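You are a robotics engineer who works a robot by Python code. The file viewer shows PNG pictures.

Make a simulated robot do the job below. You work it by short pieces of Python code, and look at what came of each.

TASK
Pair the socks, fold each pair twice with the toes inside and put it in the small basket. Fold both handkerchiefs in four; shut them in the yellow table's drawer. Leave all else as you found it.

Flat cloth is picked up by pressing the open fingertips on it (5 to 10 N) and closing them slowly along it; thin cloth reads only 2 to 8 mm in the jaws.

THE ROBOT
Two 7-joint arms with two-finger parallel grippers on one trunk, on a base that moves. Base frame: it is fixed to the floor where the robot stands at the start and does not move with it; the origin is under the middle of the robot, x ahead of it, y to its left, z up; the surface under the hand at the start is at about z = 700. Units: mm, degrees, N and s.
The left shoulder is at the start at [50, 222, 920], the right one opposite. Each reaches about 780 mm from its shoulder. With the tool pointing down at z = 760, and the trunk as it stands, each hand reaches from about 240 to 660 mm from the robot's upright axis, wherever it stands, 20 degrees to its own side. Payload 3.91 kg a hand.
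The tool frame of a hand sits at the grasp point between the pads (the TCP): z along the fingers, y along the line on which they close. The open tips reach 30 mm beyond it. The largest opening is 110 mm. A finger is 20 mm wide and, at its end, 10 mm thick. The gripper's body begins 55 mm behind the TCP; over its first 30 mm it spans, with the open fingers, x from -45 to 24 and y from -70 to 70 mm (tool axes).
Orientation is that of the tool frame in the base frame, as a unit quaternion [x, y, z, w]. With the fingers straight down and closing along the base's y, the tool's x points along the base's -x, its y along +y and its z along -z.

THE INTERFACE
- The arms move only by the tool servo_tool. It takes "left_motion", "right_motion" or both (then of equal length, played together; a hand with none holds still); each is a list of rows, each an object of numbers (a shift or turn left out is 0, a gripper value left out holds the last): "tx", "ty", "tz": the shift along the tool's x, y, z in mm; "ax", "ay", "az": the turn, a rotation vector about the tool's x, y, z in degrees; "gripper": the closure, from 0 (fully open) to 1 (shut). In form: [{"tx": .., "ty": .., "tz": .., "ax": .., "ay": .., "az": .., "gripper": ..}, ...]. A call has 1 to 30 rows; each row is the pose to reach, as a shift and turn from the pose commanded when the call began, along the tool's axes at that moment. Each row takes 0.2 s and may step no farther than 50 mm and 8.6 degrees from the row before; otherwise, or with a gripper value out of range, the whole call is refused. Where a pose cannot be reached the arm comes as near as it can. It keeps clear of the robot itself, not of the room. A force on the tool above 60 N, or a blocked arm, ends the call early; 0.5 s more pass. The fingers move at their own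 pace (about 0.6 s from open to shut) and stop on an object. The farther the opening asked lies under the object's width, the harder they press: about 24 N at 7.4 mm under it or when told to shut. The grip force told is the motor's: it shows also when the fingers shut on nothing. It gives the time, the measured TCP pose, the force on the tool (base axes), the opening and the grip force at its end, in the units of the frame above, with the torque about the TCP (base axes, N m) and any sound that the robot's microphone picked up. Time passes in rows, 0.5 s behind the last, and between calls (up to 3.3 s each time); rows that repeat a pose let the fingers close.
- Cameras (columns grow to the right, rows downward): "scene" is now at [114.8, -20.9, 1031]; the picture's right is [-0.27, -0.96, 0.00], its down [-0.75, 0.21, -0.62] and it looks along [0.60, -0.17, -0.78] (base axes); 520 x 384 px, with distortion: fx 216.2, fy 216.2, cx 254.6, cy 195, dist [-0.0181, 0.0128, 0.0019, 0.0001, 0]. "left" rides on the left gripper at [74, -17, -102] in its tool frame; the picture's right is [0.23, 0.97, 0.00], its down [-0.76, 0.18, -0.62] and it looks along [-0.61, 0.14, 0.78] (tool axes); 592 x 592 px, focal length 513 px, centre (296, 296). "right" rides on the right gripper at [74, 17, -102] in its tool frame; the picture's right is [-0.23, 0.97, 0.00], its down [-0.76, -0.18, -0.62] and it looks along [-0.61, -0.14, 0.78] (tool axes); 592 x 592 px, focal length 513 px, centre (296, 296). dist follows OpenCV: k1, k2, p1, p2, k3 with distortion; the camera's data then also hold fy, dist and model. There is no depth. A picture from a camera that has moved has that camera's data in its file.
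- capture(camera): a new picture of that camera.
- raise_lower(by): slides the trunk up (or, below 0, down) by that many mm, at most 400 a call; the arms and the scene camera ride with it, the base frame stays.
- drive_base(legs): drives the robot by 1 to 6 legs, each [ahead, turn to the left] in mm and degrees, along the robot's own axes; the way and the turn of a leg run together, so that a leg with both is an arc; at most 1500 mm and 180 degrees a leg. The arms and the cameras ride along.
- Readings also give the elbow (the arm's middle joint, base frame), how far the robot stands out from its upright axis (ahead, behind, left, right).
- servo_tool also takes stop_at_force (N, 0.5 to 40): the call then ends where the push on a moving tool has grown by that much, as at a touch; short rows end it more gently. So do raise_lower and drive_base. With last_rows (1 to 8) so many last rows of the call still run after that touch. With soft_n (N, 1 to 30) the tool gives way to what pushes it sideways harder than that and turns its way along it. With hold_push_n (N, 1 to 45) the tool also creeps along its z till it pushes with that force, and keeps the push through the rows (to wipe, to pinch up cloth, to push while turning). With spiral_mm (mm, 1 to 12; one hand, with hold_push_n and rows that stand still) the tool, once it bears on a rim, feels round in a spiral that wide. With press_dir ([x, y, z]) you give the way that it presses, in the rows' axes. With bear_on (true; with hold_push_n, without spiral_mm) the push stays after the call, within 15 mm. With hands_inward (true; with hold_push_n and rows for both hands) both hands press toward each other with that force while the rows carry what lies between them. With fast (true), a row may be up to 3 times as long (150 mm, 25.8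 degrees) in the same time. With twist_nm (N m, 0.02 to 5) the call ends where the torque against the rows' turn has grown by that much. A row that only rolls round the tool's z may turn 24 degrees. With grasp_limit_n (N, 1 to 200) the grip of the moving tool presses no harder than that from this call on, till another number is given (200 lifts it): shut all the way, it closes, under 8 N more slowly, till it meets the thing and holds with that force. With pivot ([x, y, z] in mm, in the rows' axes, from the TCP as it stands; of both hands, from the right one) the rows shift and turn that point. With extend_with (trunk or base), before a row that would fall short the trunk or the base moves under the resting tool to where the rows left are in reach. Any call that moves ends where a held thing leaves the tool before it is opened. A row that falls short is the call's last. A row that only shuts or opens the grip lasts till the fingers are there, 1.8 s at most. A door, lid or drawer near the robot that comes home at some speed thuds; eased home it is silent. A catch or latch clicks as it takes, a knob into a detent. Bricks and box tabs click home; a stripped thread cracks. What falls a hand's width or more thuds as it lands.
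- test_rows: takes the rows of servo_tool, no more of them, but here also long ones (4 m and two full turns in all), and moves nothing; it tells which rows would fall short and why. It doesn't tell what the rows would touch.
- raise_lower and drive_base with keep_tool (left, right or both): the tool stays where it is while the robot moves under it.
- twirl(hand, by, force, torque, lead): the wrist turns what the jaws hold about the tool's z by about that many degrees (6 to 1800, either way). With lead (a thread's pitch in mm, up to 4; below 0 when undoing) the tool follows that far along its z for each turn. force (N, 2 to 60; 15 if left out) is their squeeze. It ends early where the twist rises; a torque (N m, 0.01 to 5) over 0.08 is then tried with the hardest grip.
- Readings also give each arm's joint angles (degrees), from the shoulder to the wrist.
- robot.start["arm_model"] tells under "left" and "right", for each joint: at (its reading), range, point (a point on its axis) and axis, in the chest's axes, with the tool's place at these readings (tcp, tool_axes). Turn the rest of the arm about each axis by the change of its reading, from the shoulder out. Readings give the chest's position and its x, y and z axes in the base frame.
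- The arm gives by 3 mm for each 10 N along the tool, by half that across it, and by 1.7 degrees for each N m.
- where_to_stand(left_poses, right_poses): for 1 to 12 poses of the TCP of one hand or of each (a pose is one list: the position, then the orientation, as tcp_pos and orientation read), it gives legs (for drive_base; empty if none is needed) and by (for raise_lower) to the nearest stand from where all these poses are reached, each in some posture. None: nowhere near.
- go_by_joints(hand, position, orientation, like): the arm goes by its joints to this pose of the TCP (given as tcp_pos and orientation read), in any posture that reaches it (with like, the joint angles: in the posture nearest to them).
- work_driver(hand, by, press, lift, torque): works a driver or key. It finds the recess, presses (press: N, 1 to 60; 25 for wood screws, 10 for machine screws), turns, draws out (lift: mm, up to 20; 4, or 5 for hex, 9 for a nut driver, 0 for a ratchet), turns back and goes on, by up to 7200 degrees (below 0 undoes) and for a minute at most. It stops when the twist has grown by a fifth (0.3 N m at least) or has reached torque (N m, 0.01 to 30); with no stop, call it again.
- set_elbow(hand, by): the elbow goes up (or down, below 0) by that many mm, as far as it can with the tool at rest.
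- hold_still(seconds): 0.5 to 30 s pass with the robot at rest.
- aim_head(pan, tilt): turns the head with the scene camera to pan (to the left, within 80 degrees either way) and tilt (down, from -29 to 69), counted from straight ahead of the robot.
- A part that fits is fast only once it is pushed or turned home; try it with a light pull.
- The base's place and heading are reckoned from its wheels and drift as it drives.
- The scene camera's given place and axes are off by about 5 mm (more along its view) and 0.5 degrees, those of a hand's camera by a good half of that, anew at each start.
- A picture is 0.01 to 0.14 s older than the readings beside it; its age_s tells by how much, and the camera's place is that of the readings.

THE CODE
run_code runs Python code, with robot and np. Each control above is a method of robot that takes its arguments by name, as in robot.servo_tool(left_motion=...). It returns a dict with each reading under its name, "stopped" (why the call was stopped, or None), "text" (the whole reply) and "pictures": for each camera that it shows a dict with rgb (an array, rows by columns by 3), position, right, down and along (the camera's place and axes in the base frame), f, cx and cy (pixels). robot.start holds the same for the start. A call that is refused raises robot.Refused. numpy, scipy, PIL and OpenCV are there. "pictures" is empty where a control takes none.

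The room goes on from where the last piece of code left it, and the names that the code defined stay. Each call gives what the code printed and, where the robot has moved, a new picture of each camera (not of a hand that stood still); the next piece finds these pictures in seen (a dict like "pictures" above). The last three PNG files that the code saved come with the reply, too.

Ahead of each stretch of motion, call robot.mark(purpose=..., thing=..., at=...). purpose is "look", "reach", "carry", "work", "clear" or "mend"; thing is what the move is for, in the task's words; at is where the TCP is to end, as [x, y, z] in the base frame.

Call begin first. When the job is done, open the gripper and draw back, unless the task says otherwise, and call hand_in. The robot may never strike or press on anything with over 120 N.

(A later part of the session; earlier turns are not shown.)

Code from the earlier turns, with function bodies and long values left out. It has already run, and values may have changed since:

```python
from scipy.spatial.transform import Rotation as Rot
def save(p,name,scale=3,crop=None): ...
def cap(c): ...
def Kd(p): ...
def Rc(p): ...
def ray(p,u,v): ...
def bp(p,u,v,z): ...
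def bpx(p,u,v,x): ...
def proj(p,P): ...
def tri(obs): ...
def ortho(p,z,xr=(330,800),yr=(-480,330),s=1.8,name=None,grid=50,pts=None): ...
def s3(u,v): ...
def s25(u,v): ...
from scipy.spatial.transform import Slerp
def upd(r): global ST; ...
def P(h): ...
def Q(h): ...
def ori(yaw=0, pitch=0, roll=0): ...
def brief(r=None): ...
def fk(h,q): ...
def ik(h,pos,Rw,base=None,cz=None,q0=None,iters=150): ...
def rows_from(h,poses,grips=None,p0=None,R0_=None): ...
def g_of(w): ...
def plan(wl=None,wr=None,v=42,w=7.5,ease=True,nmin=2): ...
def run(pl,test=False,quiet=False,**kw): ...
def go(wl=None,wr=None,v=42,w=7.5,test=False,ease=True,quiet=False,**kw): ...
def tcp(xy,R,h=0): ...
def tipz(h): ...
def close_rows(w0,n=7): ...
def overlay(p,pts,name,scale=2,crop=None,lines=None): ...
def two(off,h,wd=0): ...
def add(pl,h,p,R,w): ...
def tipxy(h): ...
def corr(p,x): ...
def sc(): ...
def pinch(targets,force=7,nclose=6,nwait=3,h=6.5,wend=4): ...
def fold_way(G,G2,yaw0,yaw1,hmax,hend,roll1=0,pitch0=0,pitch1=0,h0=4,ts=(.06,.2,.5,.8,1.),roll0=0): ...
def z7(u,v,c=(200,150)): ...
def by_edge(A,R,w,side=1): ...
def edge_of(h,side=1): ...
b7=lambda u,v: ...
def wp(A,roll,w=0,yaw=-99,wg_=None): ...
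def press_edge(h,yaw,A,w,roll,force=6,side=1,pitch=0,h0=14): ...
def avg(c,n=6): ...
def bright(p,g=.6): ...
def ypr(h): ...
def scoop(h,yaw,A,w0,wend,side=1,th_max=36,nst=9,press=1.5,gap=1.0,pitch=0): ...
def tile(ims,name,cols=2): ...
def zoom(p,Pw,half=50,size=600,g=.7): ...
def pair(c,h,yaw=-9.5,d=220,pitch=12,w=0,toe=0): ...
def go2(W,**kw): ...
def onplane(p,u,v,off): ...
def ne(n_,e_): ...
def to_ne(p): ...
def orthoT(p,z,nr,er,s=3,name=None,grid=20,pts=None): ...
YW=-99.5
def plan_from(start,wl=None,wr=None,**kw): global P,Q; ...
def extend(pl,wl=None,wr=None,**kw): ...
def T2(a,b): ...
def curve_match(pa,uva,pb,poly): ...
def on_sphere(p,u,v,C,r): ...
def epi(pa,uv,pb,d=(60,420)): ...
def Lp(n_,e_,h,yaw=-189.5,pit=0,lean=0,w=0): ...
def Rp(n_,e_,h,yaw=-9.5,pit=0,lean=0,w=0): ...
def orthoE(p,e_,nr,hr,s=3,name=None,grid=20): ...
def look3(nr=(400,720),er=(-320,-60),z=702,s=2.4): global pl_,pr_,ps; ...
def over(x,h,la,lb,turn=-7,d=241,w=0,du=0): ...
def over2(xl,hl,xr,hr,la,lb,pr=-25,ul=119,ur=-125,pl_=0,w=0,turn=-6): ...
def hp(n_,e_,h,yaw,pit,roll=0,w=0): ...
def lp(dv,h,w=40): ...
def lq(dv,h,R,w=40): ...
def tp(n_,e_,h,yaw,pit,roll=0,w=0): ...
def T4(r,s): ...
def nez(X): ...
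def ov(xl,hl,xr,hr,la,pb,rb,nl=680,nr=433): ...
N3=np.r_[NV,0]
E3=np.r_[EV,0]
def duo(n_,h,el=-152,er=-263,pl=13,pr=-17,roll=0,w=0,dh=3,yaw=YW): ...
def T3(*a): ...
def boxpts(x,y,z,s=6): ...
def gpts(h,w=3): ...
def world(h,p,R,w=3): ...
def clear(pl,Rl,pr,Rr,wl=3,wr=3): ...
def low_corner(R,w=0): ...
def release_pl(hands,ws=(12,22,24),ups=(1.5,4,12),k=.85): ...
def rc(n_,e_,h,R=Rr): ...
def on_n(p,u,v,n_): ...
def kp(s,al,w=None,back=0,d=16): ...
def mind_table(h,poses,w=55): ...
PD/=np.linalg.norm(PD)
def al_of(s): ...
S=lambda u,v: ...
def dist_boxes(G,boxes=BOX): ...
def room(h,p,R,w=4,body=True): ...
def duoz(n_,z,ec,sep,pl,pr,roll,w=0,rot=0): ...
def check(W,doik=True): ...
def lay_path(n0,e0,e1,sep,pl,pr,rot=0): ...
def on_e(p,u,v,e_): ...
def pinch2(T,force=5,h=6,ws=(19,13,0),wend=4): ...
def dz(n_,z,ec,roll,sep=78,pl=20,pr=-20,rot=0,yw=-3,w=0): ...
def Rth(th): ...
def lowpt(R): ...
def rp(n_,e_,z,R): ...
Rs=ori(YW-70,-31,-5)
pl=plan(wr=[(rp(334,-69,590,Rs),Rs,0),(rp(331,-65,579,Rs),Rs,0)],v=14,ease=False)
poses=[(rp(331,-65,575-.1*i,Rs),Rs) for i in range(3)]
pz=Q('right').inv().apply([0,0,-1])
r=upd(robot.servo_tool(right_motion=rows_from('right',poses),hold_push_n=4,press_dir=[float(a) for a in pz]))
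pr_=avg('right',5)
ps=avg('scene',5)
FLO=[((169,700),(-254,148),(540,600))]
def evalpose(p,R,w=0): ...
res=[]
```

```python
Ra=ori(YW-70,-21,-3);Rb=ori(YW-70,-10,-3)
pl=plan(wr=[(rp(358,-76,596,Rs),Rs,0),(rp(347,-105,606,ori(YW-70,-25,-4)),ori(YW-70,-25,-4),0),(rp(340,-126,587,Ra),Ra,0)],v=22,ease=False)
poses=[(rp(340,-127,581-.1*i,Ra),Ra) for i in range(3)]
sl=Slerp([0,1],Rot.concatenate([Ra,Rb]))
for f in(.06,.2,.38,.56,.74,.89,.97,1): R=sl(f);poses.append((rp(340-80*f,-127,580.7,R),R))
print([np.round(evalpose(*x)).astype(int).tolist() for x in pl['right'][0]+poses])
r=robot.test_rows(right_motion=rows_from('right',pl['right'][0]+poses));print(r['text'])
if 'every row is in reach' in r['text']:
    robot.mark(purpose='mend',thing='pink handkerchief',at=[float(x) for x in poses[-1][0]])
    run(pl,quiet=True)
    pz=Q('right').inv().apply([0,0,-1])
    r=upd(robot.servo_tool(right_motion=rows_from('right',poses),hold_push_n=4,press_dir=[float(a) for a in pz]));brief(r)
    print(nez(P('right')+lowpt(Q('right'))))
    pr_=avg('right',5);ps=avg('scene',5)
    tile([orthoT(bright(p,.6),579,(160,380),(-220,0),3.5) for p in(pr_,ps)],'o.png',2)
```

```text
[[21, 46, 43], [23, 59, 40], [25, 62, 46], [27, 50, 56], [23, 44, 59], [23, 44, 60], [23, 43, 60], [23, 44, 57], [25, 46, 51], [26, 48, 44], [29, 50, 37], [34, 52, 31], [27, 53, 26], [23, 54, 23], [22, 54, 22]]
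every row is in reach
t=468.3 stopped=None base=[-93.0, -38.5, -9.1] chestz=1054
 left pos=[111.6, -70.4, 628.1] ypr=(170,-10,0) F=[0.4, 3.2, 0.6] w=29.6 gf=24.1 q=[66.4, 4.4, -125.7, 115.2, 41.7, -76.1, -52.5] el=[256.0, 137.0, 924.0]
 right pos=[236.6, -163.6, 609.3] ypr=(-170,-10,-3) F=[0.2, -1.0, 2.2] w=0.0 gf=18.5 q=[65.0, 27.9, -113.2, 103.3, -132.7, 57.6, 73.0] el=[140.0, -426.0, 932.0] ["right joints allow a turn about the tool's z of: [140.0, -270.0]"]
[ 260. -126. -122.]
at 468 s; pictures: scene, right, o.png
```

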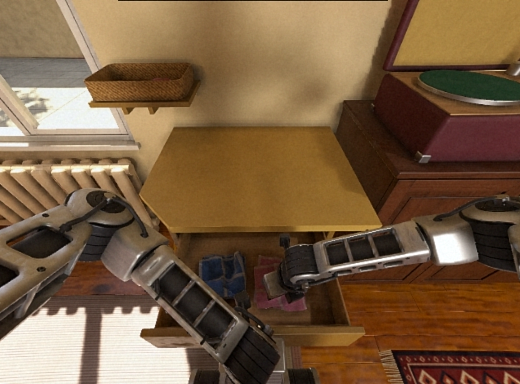

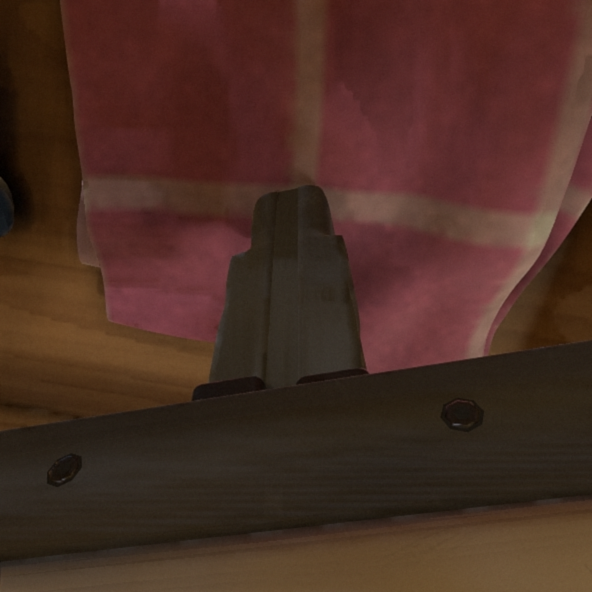

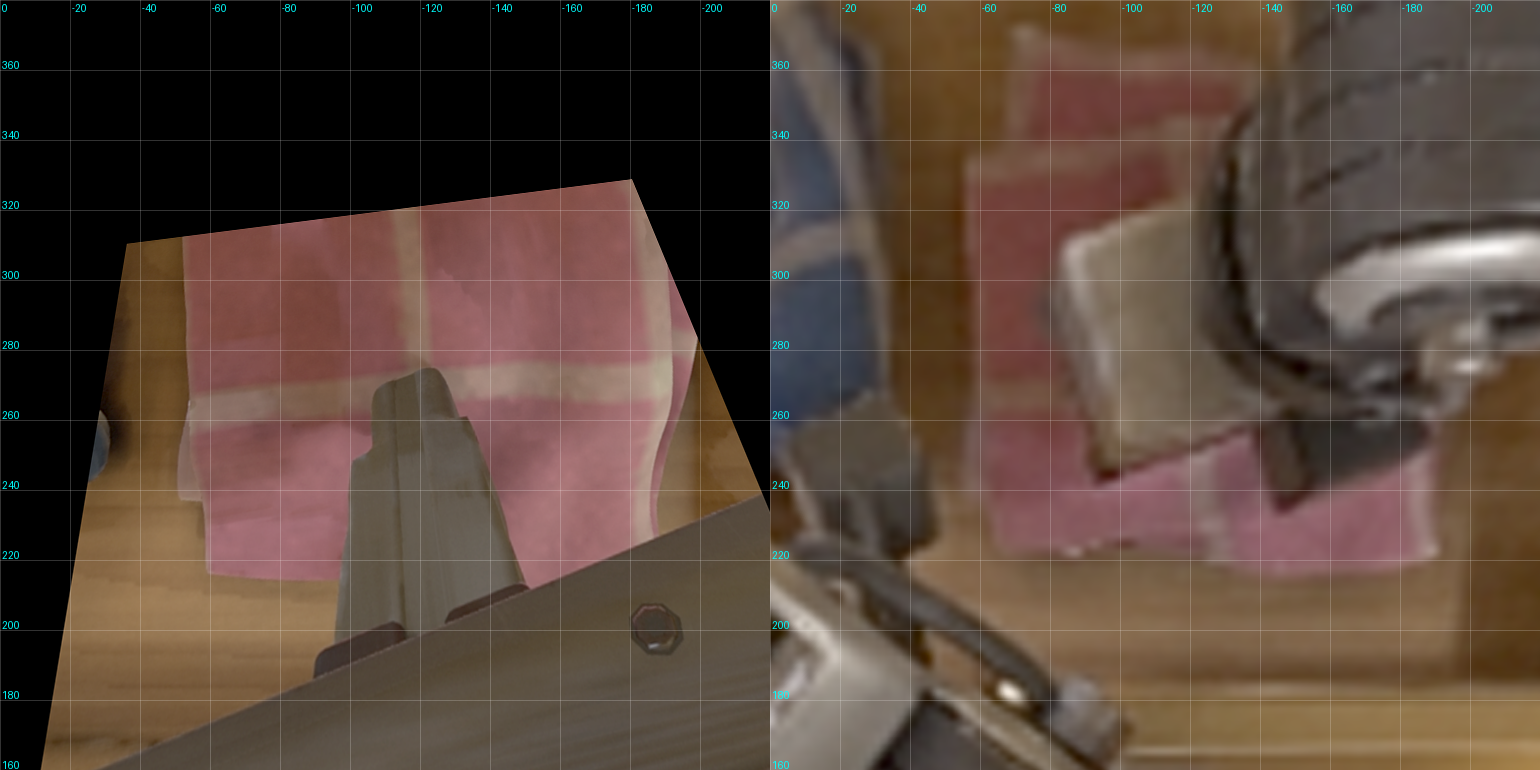

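```python
Rb=Q('right');Rc=ori(YW-70,4,-6);sl=Slerp([0,1],Rot.concatenate([Rb,Rc]))
c0=nez(P('right')+lowpt(Rb));tipc=P('right')+Rb.apply([0,0,30])
poses=[(P('right')-[0,0,.1],Rb)]
for f in(.12,.35,.6,.82,.96,1):
    R=sl(f);poses.append((tipc-N3*33*f-E3*2*f-R.apply([0,0,30])-[0,0,.3],R))
print([np.round(evalpose(*x)).astype(int).tolist() for x in poses])
r=robot.test_rows(right_motion=rows_from('right',poses));print(r['text'])
if 'every row is in reach' in r['text'] and min(min(evalpose(*x)) for x in poses)>10:
    pz=Q('right').inv().apply([0,0,-1])
    r=upd(robot.servo_tool(right_motion=rows_from('right',poses),hold_push_n=5,press_dir=[float(a) for a in pz]));brief(r)
    print(nez(P('right')+lowpt(Q('right'))))
    pr_=avg('right',5);ps=avg('scene',5)
    tile([orthoT(bright(p,.6),579,(160,380),(-220,0),3.5) for p in(pr_,ps)],'o.png',2)
```

```text
[[20, 51, 23], [20, 52, 22], [20, 55, 21], [18, 57, 20], [16, 57, 19], [14, 55, 18], [14, 55, 18]]
every row is in reach
t=470.2 stopped=None base=[-93.0, -38.5, -9.1] chestz=1054
 left pos=[111.6, -70.4, 628.1] ypr=(170,-10,0) F=[0.5, 3.3, 0.6] w=29.6 gf=24.5 q=[66.4, 4.4, -125.7, 115.2, 41.7, -76.1, -52.5] el=[256.0, 137.0, 924.0]
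 right pos=[211.6, -159.5, 608.7] ypr=(-170,4,-6) F=[1.6, 0.1, 2.7] w=0.0 gf=18.7 q=[65.5, 26.0, -111.5, 98.7, -112.3, 60.4, 61.2] el=[146.0, -418.0, 933.0] ["right joints allow a turn about the tool's z of: [150.0, -240.0]"]
[ 240. -123. -122.]
Traceback (most recent call last):
  File "code222", line 12, in <module>
    pr_=avg('right',5);ps=avg('scene',5)
                          ~~~^^^^^^^^^^^
  File "code50", line 5, in avg
    return corr(q,XS) if c=='scene' else q
           ~~~~^^^^^^
  File "code25", line 10, in corr
    q=dict(p);R=Rot.from_rotvec(x[:3]).as_matrix()@Rc(p)
                                                   ~~^^^
TypeError: 'scipy.spatial.transform._rotation.Rotation' object is not callable
at 470 s; pictures: scene, right
```

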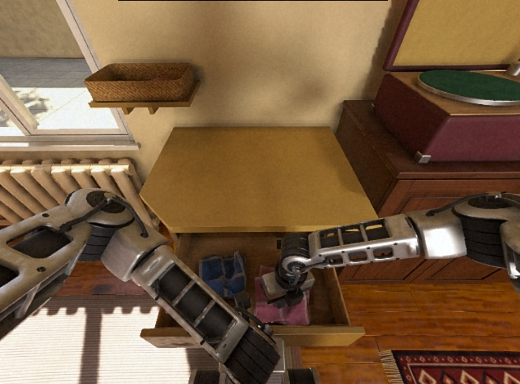

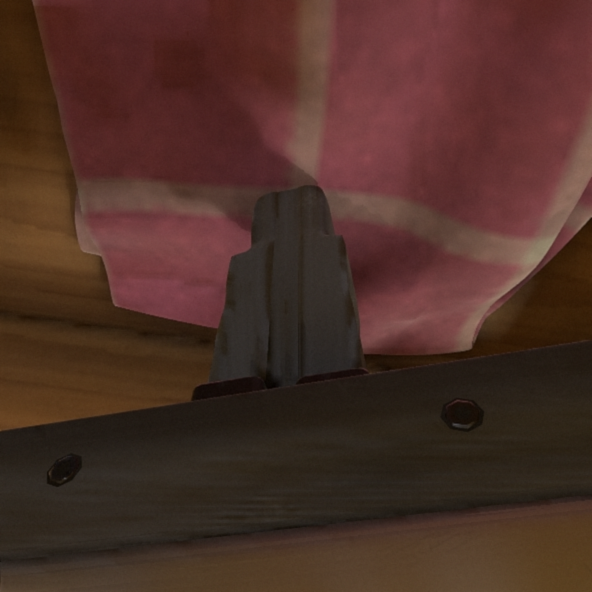

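```python
def Rc(p): return np.array([p['right'],p['down'],p['along']],float)
pr_=avg('right',5);ps=avg('scene',6)
tile([orthoT(bright(p,.6),579,(160,380),(-220,0),3.5) for p in(pr_,ps)],'o.png',2)
```

```text
at 470 s; pictures: o.png
```

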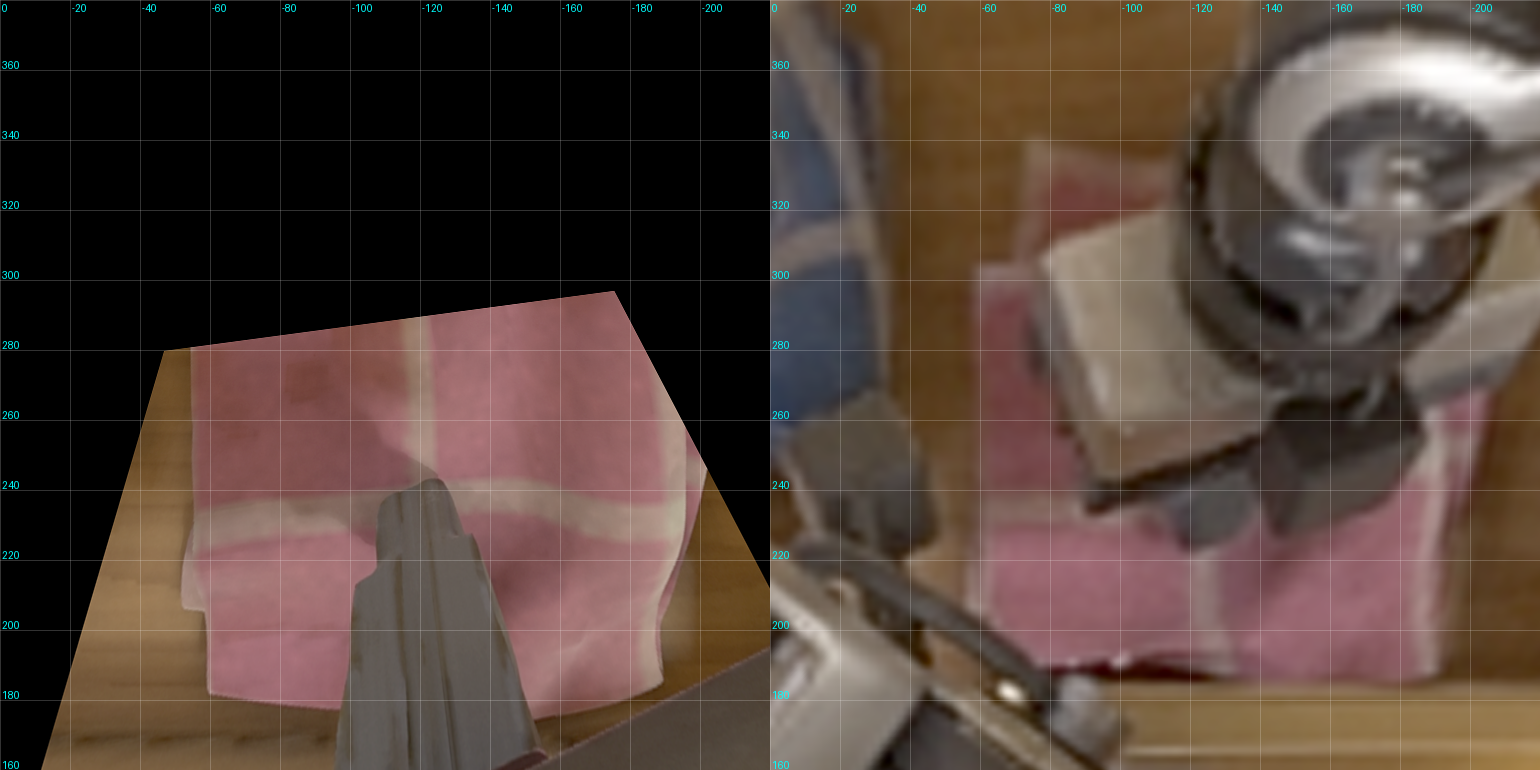

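```python
def cp(n_,e_,z,R):  # TCP for the middle between the two low fingertip corners
    return np.r_[ne(n_,e_),z]-R.apply([-7.5,0,30])
Rk=ori(YW-25,-20,1.5)
R1=ori(YW-62,-4,-5);R2=ori(YW-42,-14,-1)
W=[(rp(250,-124,606,R1),R1,8),(cp(290,-98,618,R2),R2,30),(cp(314,-69,602,Rk),Rk,38)]
pl=plan(wr=W,v=26)
print([np.round(evalpose(*x,38)).astype(int).tolist() for x in pl['right'][0]],np.round(evalpose(cp(314,-67,577,Rk),Rk,38)),np.round(evalpose(cp(329,-74,577,Rk),Rk,8)))
r=run(pl,test=True)
```

```text
[[18, 66, 18], [27, 81, 20], [32, 85, 23], [37, 89, 25], [42, 90, 27], [37, 89, 30], [26, 82, 33], [18, 72, 36], [16, 67, 36]] [16. 42. 40.] [ 2. 42. 55.]
9 rows: every row is in reach
at 470 s; pictures: scene
```

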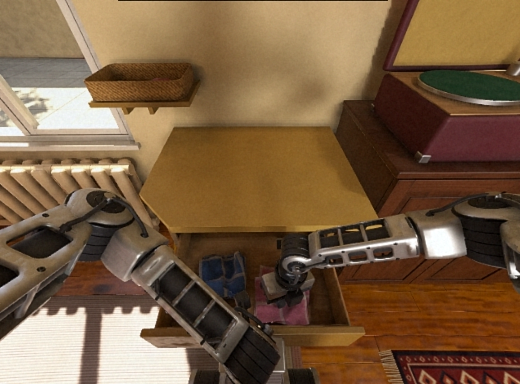

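```python
robot.mark(purpose='mend',thing='pink handkerchief',at=[float(x) for x in cp(314,-67,577,Rk)])
run(pl)
pr_=avg('right',6);ps=avg('scene',5)
tile([orthoT(bright(p,.6),578,(260,370),(-130,-20),7) for p in(pr_,ps)],'o.png',2)
```

```text
t=472.3 stopped=None base=[-93.0, -38.5, -9.1] chestz=1053
 left pos=[111.6, -70.4, 628.1] ypr=(170,-10,0) F=[0.6, 3.7, 0.6] w=29.6 gf=23.8 q=[66.5, 4.4, -125.6, 115.4, 41.8, -76.2, -52.4] el=[256.0, 137.0, 923.0]
 right pos=[296.0, -122.2, 631.6] ypr=(-125,-20,2) F=[1.2, -0.6, -0.3] w=38.1 gf=0.0 q=[72.5, 22.2, -116.2, 95.2, -123.4, 42.6, 25.6] el=[167.0, -403.0, 960.0] ["right joints allow a turn about the tool's z of: [200.0, -230.0]"]
at 472 s; pictures: scene, right, o.png
```

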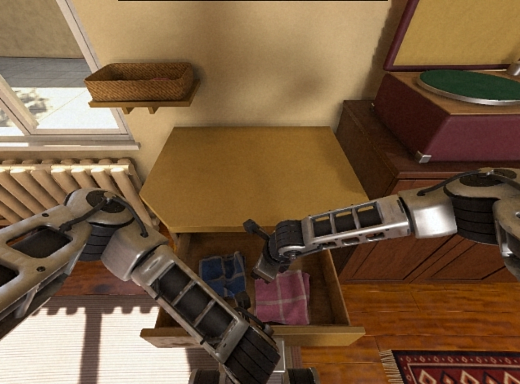

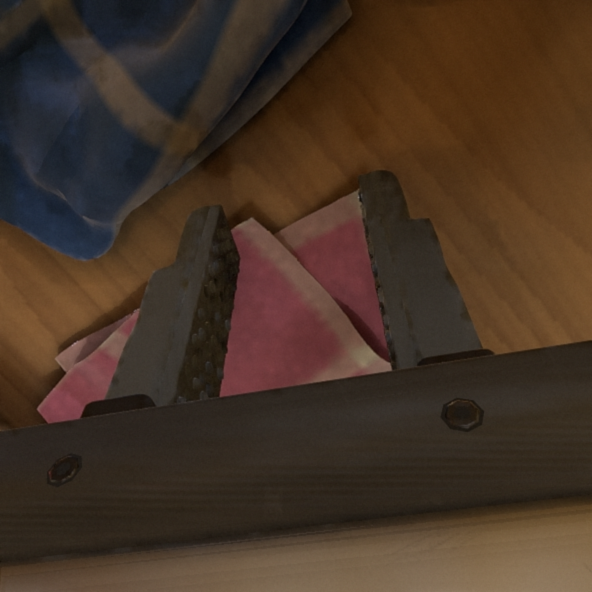

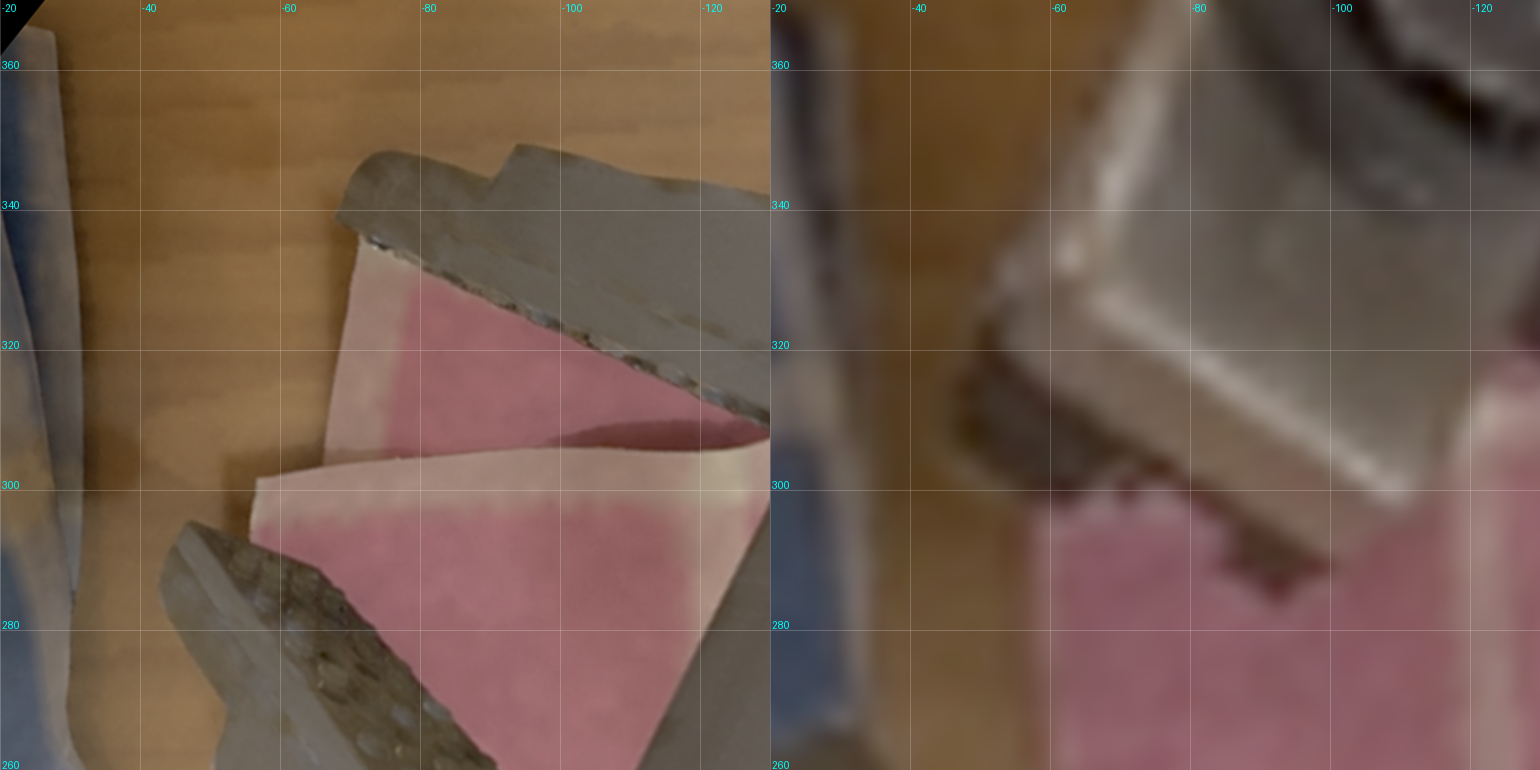

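```python
F=np.r_[ne(333,-76),577.]
def fp(w,roll,dz_):
    R=ori(YW-23.5,-20,roll);return F+[0,0,dz_]-R.apply([-9.5,w/2+1.5,30]),R
p,R=fp(38,.6,0);print('near',nez(p+R.apply([-9.5,-20.5,30])),np.round(evalpose(*fp(12,3,0),12)))
pl=plan(wr=[(*fp(38,.6,12),38),(*fp(38,.6,3),38)],v=12,ease=False)
run(pl,quiet=True)
poses=[fp(38,.6,.5-.1*i) for i in range(5)];gr=[None]*5
for w,ro in[(34,.7),(29,.9),(24,1.2),(20,1.6),(16,2.2),(12.5,3)]:
    poses.append(fp(w,ro,0));gr.append(g_of(w))
poses.append(poses[-1]);gr.append(gr[-1])
pz=Q('right').inv().apply([0,0,-1])
r=upd(robot.servo_tool(right_motion=rows_from('right',poses,gr),hold_push_n=8,press_dir=[float(a) for a in pz]));brief(r)
print(nez(P('right')+Q('right').apply([-9.5,8,30])))
pr_=avg('right',6);ps=avg('scene',5)
tile([orthoT(bright(p,.6),578,(170,370),(-200,-20),4) for p in(pr_,ps)],'o.png',2)
```

```text
near [ 295.  -60. -123.] [ 4. 41. 50.]
t=475.6 stopped=None base=[-93.0, -38.5, -9.1] chestz=1053
 left pos=[111.6, -70.4, 628.1] ypr=(170,-10,0) F=[1.0, 3.2, 0.6] w=29.6 gf=23.4 q=[66.5, 4.4, -125.6, 115.3, 41.8, -76.2, -52.5] el=[256.0, 137.0, 923.0]
 right pos=[306.2, -124.0, 608.4] ypr=(-123,-20,2) F=[-1.7, 0.7, 8.1] w=12.5 gf=0.6 q=[69.7, 20.6, -116.6, 89.1, -122.7, 38.8, 20.8] el=[166.0, -395.0, 946.0] ["right joints allow a turn about the tool's z of: [210.0, -220.0]"]
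[ 331.  -74. -123.]
at 476 s; pictures: scene, right, o.png
```

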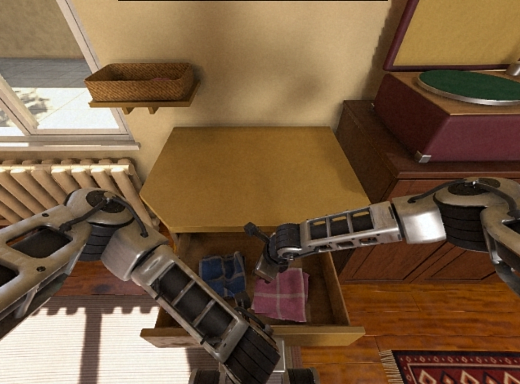

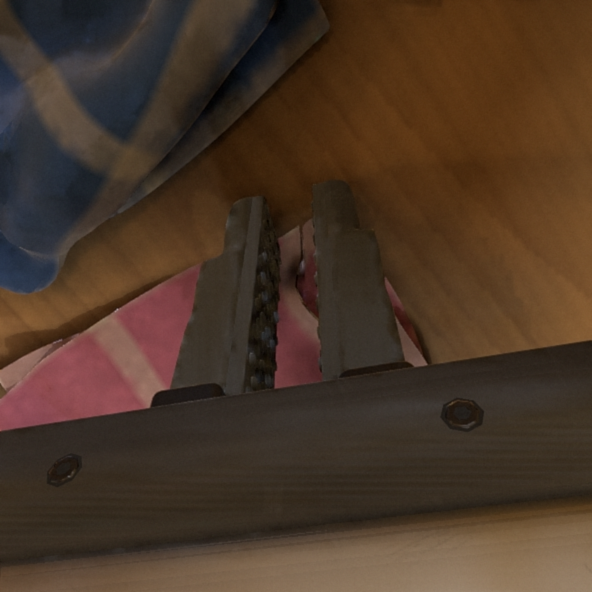

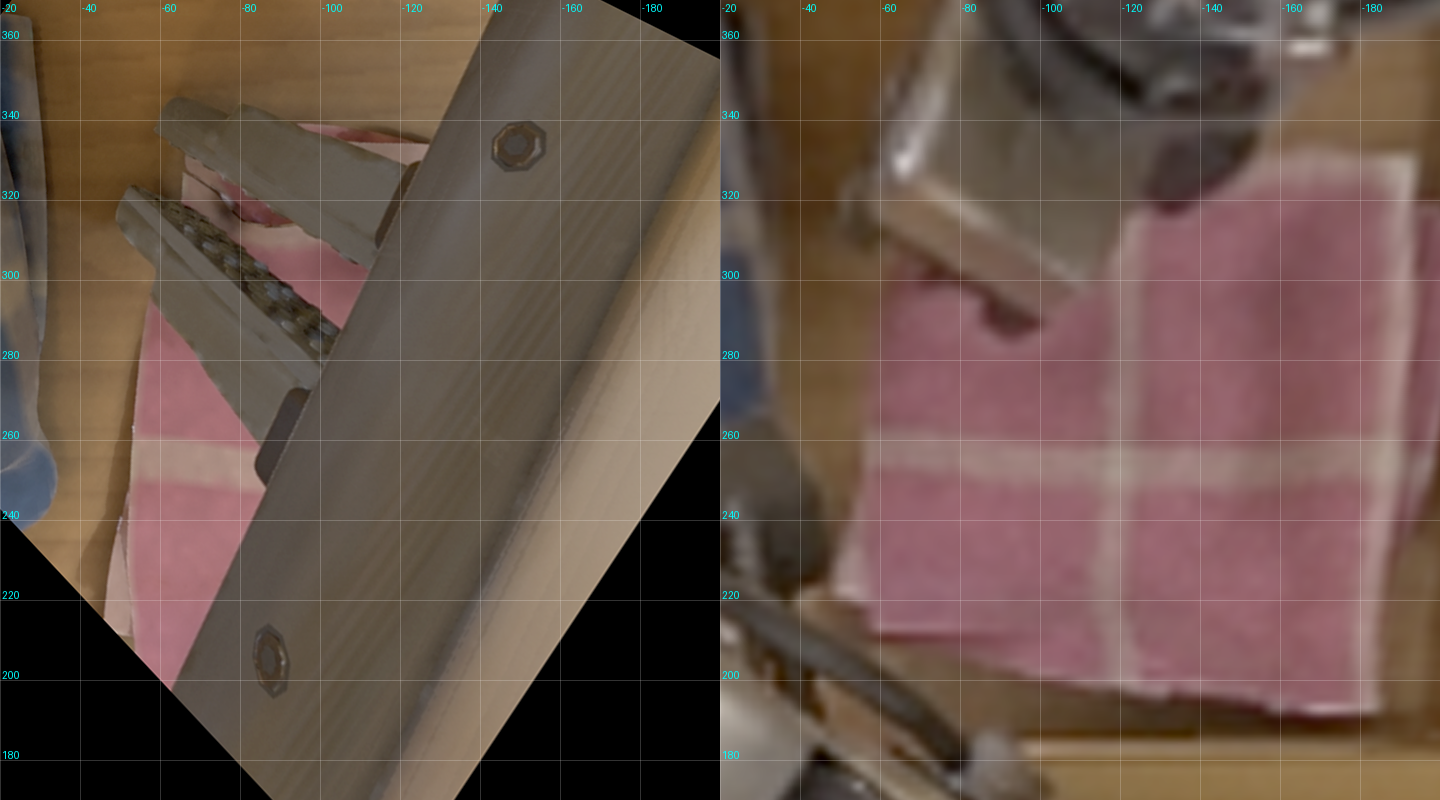

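```python
p0=P('right');R0r=Q('right')
pl={'right':([(p0+[0,0,4]-N3*.5,R0r),(p0+[0,0,14]-N3*2,R0r)],[None,None])}
extend(pl,wr=[(cp(305,-95,635,Rk),Rk,14),tp(285,-190,45,YW-14,-16,4,30),tp(270,-290,135,YW,-12,8,45)],v=42)
print([np.round(evalpose(*x,20)).astype(int).tolist() for x in pl['right'][0]])
r=run(pl,test=True)
if 'every row is in reach' in r['text']:
    robot.mark(purpose='clear',thing='pink handkerchief',at=[float(x) for x in pl['right'][0][-1][0]])
    run(pl)
    ps=avg('scene',10);orthoT(bright(ps,.6),582,(170,430),(-250,150),3.5,'s.png')
```

```text
[[6, 46, 47], [7, 56, 44], [15, 72, 41], [41, 104, 40], [65, 134, 49], [79, 162, 72], [98, 190, 97], [119, 217, 115], [142, 244, 138], [165, 274, 165], [185, 301, 191], [194, 312, 203]]
12 rows: every row is in reach
t=478.4 stopped=None base=[-93.0, -38.5, -9.1] chestz=1053
 left pos=[111.7, -70.3, 628.1] ypr=(170,-10,0) F=[0.4, 3.6, 0.6] w=29.6 gf=24.2 q=[66.4, 4.5, -125.6, 115.4, 41.7, -76.1, -52.5] el=[256.0, 137.0, 924.0]
 right pos=[212.4, -334.3, 862.8] ypr=(-100,-11,8) F=[2.9, 0.3, 0.3] w=45.1 gf=0.1 q=[110.4, 74.6, -113.8, 131.3, -89.4, 69.4, -32.8] el=[-33.0, -559.0, 1079.0] ["right joints allow a turn about the tool's z of: [200.0, -140.0]"]
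at 478 s; pictures: scene, right, s.png
```

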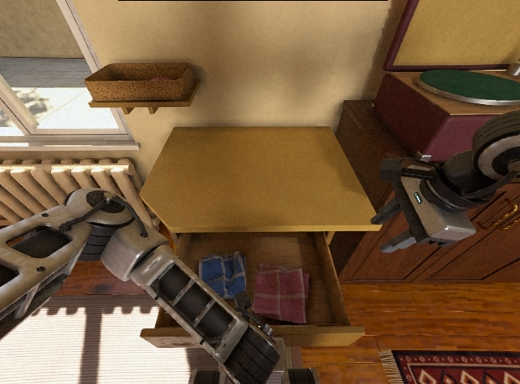

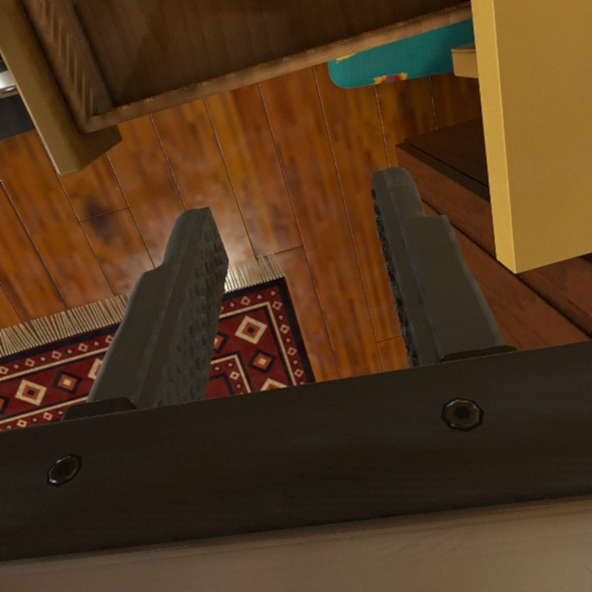

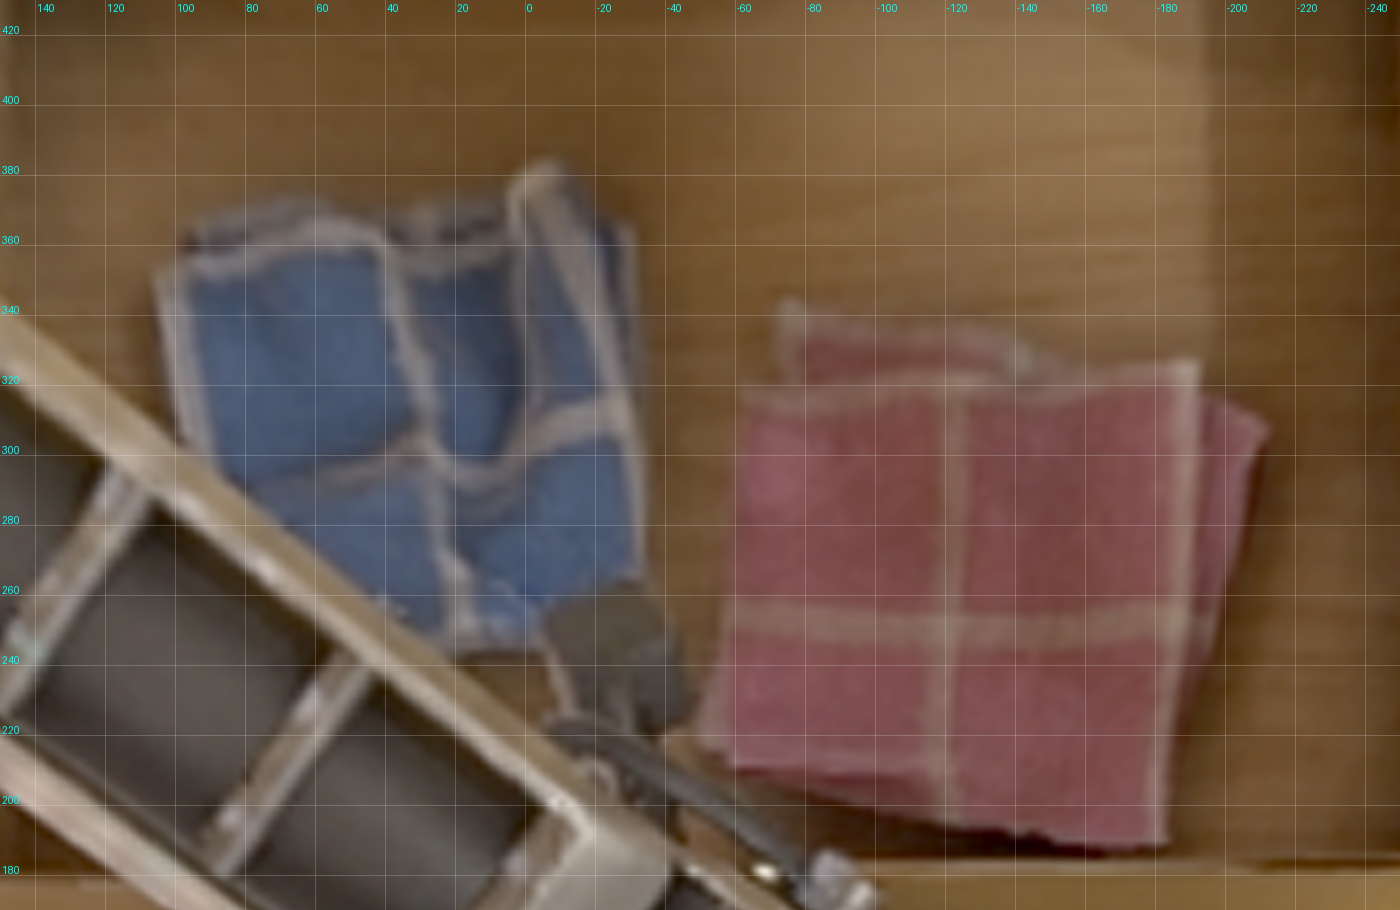

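```python
ss=[275,269,258,243,224,203,182,161,140,119,98,78,59,43,31,24,21]
poses=[kp(s,al_of(s))[:2] for s in ss]
r=robot.test_rows(left_motion=rows_from('left',poses+[kp(-5,35)[:2]]));print(r['text'],mind_table('left',poses[-8:],30))
if 'every row is in reach' in r['text']:
    robot.mark(purpose='work',thing="yellow table's drawer",at=[float(x) for x in kp(0,35)[0]])
    r=upd(robot.servo_tool(left_motion=rows_from('left',poses)));brief(r)
    print(nez(P('left')+Q('left').apply([0,0,16])))
    if not r['stopped']:
        R=Q('left');d=R.inv().apply(-PD)
        rows=[dict(tx=float(d[0]*s),ty=float(d[1]*s),tz=float(d[2]*s)) for s in np.arange(3,34,3)]
        r=upd(robot.servo_tool(left_motion=rows,stop_at_force=9));brief(r)
        print(nez(P('left')+Q('left').apply([0,0,16])))
```

```text
every row is in reach [112, 94, 78, 64, 54, 47, 44, 42]
t=482.1 stopped=None base=[-93.0, -38.5, -9.1] chestz=1053
 left pos=[349.3, -108.4, 621.2] ypr=(171,-54,-0) F=[-9.1, 3.0, -1.4] w=29.6 gf=23.8 q=[63.1, 4.6, -125.2, 84.5, 4.9, -75.7, -56.0] el=[249.0, 139.0, 908.0]
 right pos=[212.4, -334.2, 862.3] ypr=(-100,-11,8) F=[3.1, -0.8, 0.9] w=45.1 gf=0.1 q=[112.2, 74.2, -116.0, 131.2, -89.2, 68.7, -32.6] el=[-32.0, -559.0, 1082.0] ["left joints allow a turn about the tool's z of: [130.0, -260.0]"]
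[375. -49. -88.]
t=485.1 stopped=stopped in row 11 (left hand): the force on the tool changed by as much as was asked; the commanded pose now lies on the row's line, as far along as the tool got base=[-92.9, -38.5, -9.1] chestz=1053
 left pos=[376.7, -112.7, 621.2] ypr=(171,-54,-0) F=[-0.5, 1.5, -2.7] w=29.6 gf=24.1 q=[63.7, 4.3, -123.9, 79.6, 5.8, -71.0, -57.9] el=[250.0, 136.0, 911.0]
 right pos=[213.0, -334.3, 862.1] ypr=(-100,-11,8) F=[1.7, -0.3, 1.7] w=45.1 gf=0.0 q=[112.3, 74.2, -116.0, 131.2, -89.2, 68.7, -32.6] el=[-32.0, -559.0, 1082.0] ["left joints allow a turn about the tool's z of: [130.0, -260.0]", 'heard: thud', "stopped in row 11 (left hand): the force on the tool changed by as much as was asked; the commanded pose now lies on the row's line, as far along as the tool got"]
[403. -49. -88.]
at 485 s; pictures: scene, left
```

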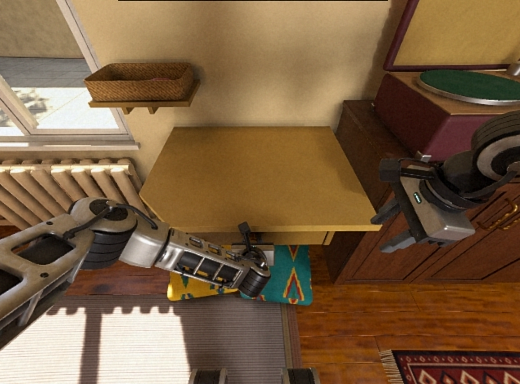

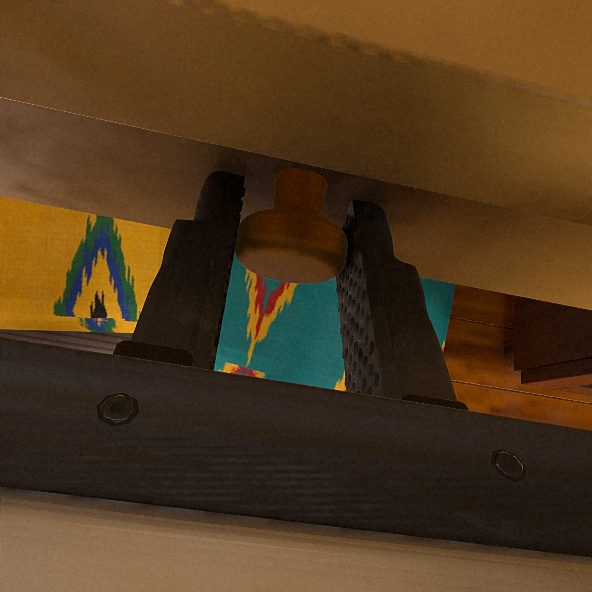

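```python
p0=P('left');R0l=Q('left')
pl={'left':([(p0,R0l)],[g_of(55)])}
extend(pl,wl=[kp(0,38,60,back=65),tp(290,10,25,YW-65,-30,2,60),tp(260,90,110,YW-45,-15,3,60)],v=42,w=8)
print(mind_table('left',pl['left'][0]))
r=run(pl,test=True)
if 'every row is in reach' in r['text']:
    robot.mark(purpose='clear',thing="yellow table's drawer",at=[float(x) for x in pl['left'][0][-1][0]])
    run(pl)
    ps=avg('scene',8);save(bright(ps,.7),'s.png',3)
    pl_=avg('left',4);pr_=avg('right',4);save(bright(pr_,.7),'c.png',4,(400,0,592,300))
```

```text
[29, 29, 32, 36, 50, 62, 75, 88, 105, 125, 143, 151]
12 rows: every row is in reach
t=488.3 stopped=None base=[-93.0, -38.5, -9.1] chestz=1053
 left pos=[261.5, 43.7, 838.9] ypr=(-144,-16,4) F=[1.5, 1.2, -1.6] w=60.3 gf=0.1 q=[78.6, 40.2, -86.0, 133.1, 67.7, -102.1, -45.4] el=[251.0, 310.0, 1007.0]
 right pos=[212.7, -334.4, 862.1] ypr=(-100,-11,8) F=[1.7, -0.6, 1.6] w=45.1 gf=0.1 q=[112.2, 74.2, -116.0, 131.2, -89.2, 68.7, -32.6] el=[-32.0, -559.0, 1082.0] ["left joints allow a turn about the tool's z of: [130.0, -220.0]"]
at 488 s; pictures: scene, left, s.png, c.png
```

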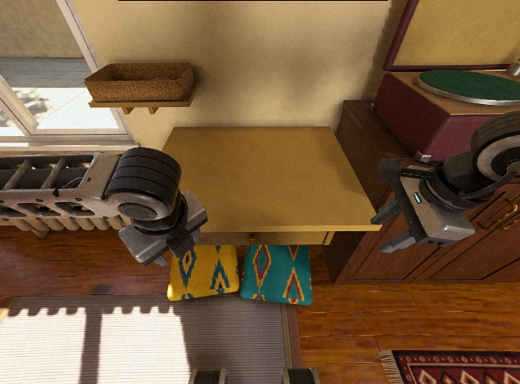

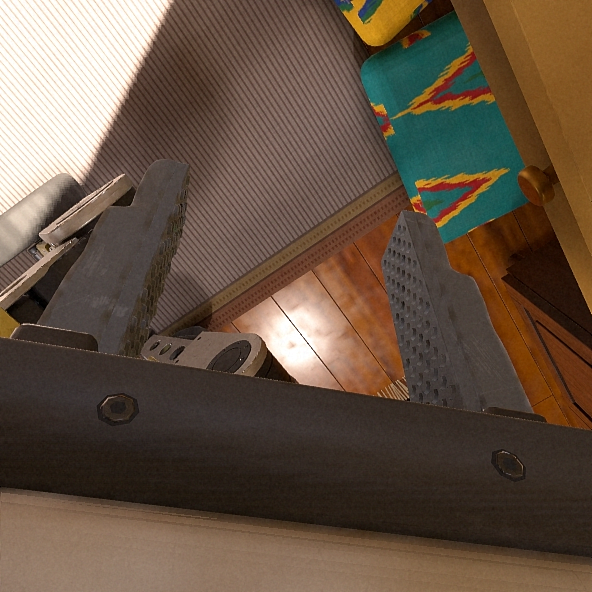

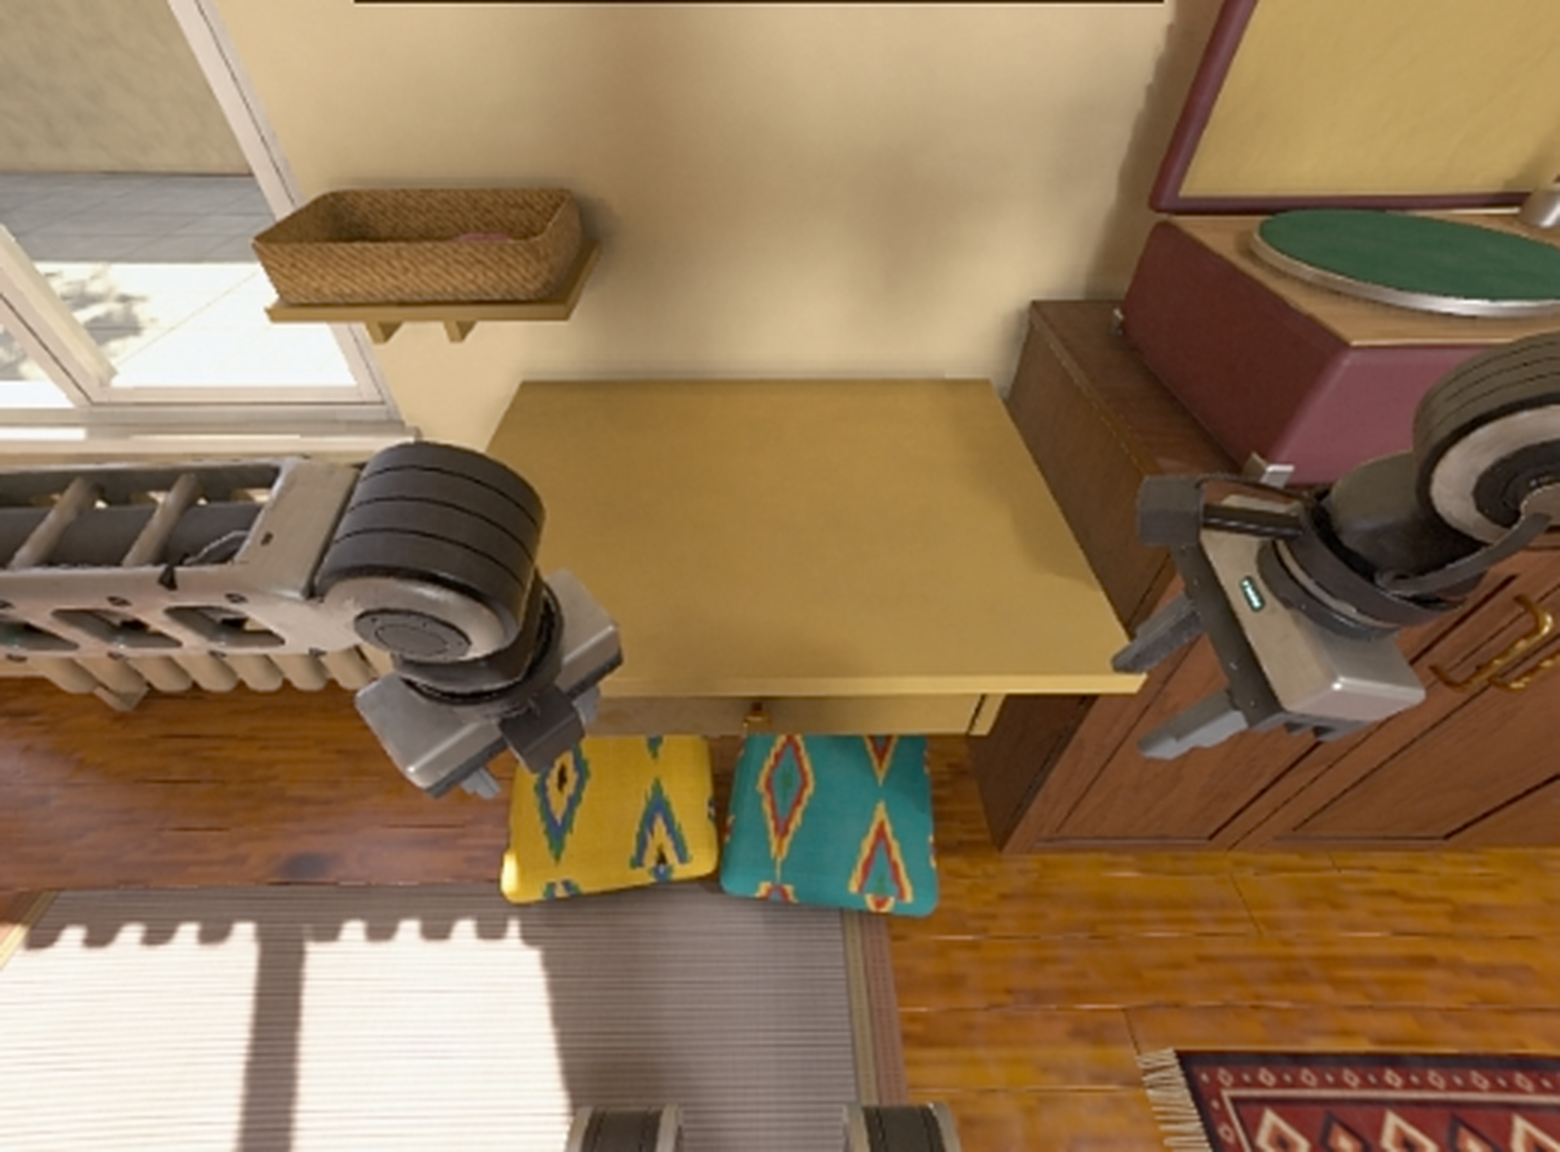

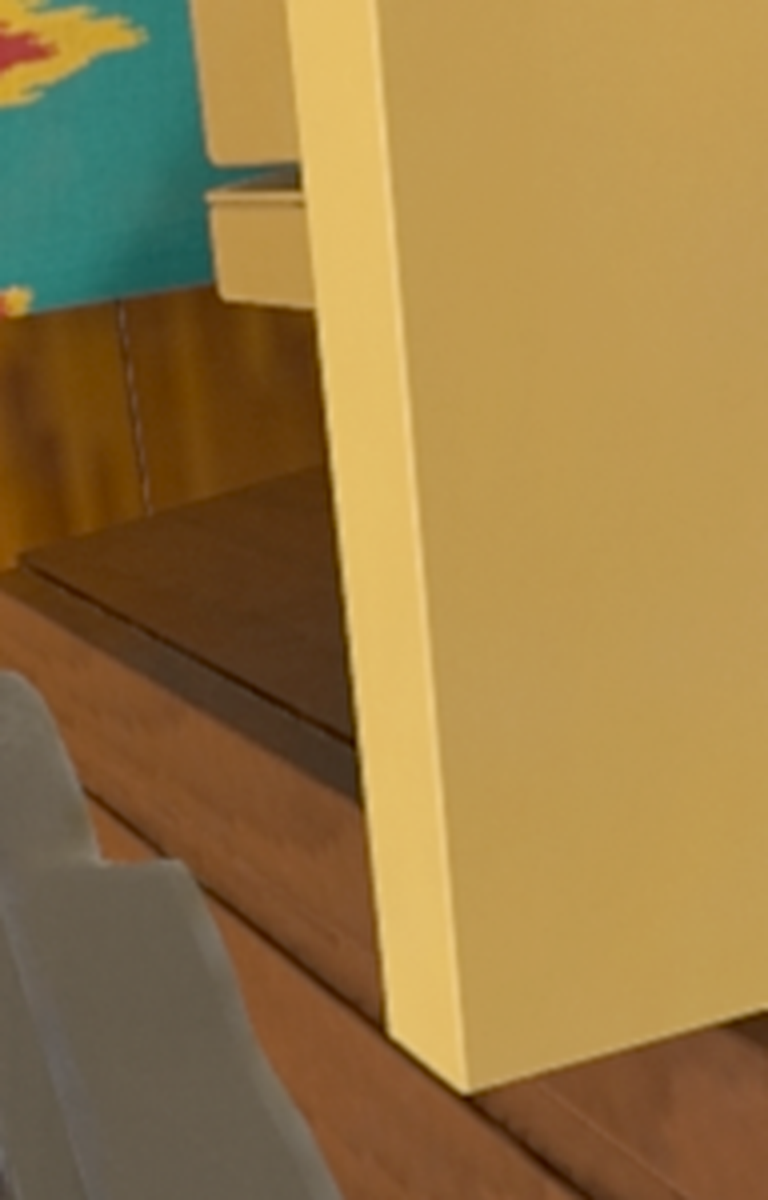

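Request:
hand_in()

```text
Handed in.
```

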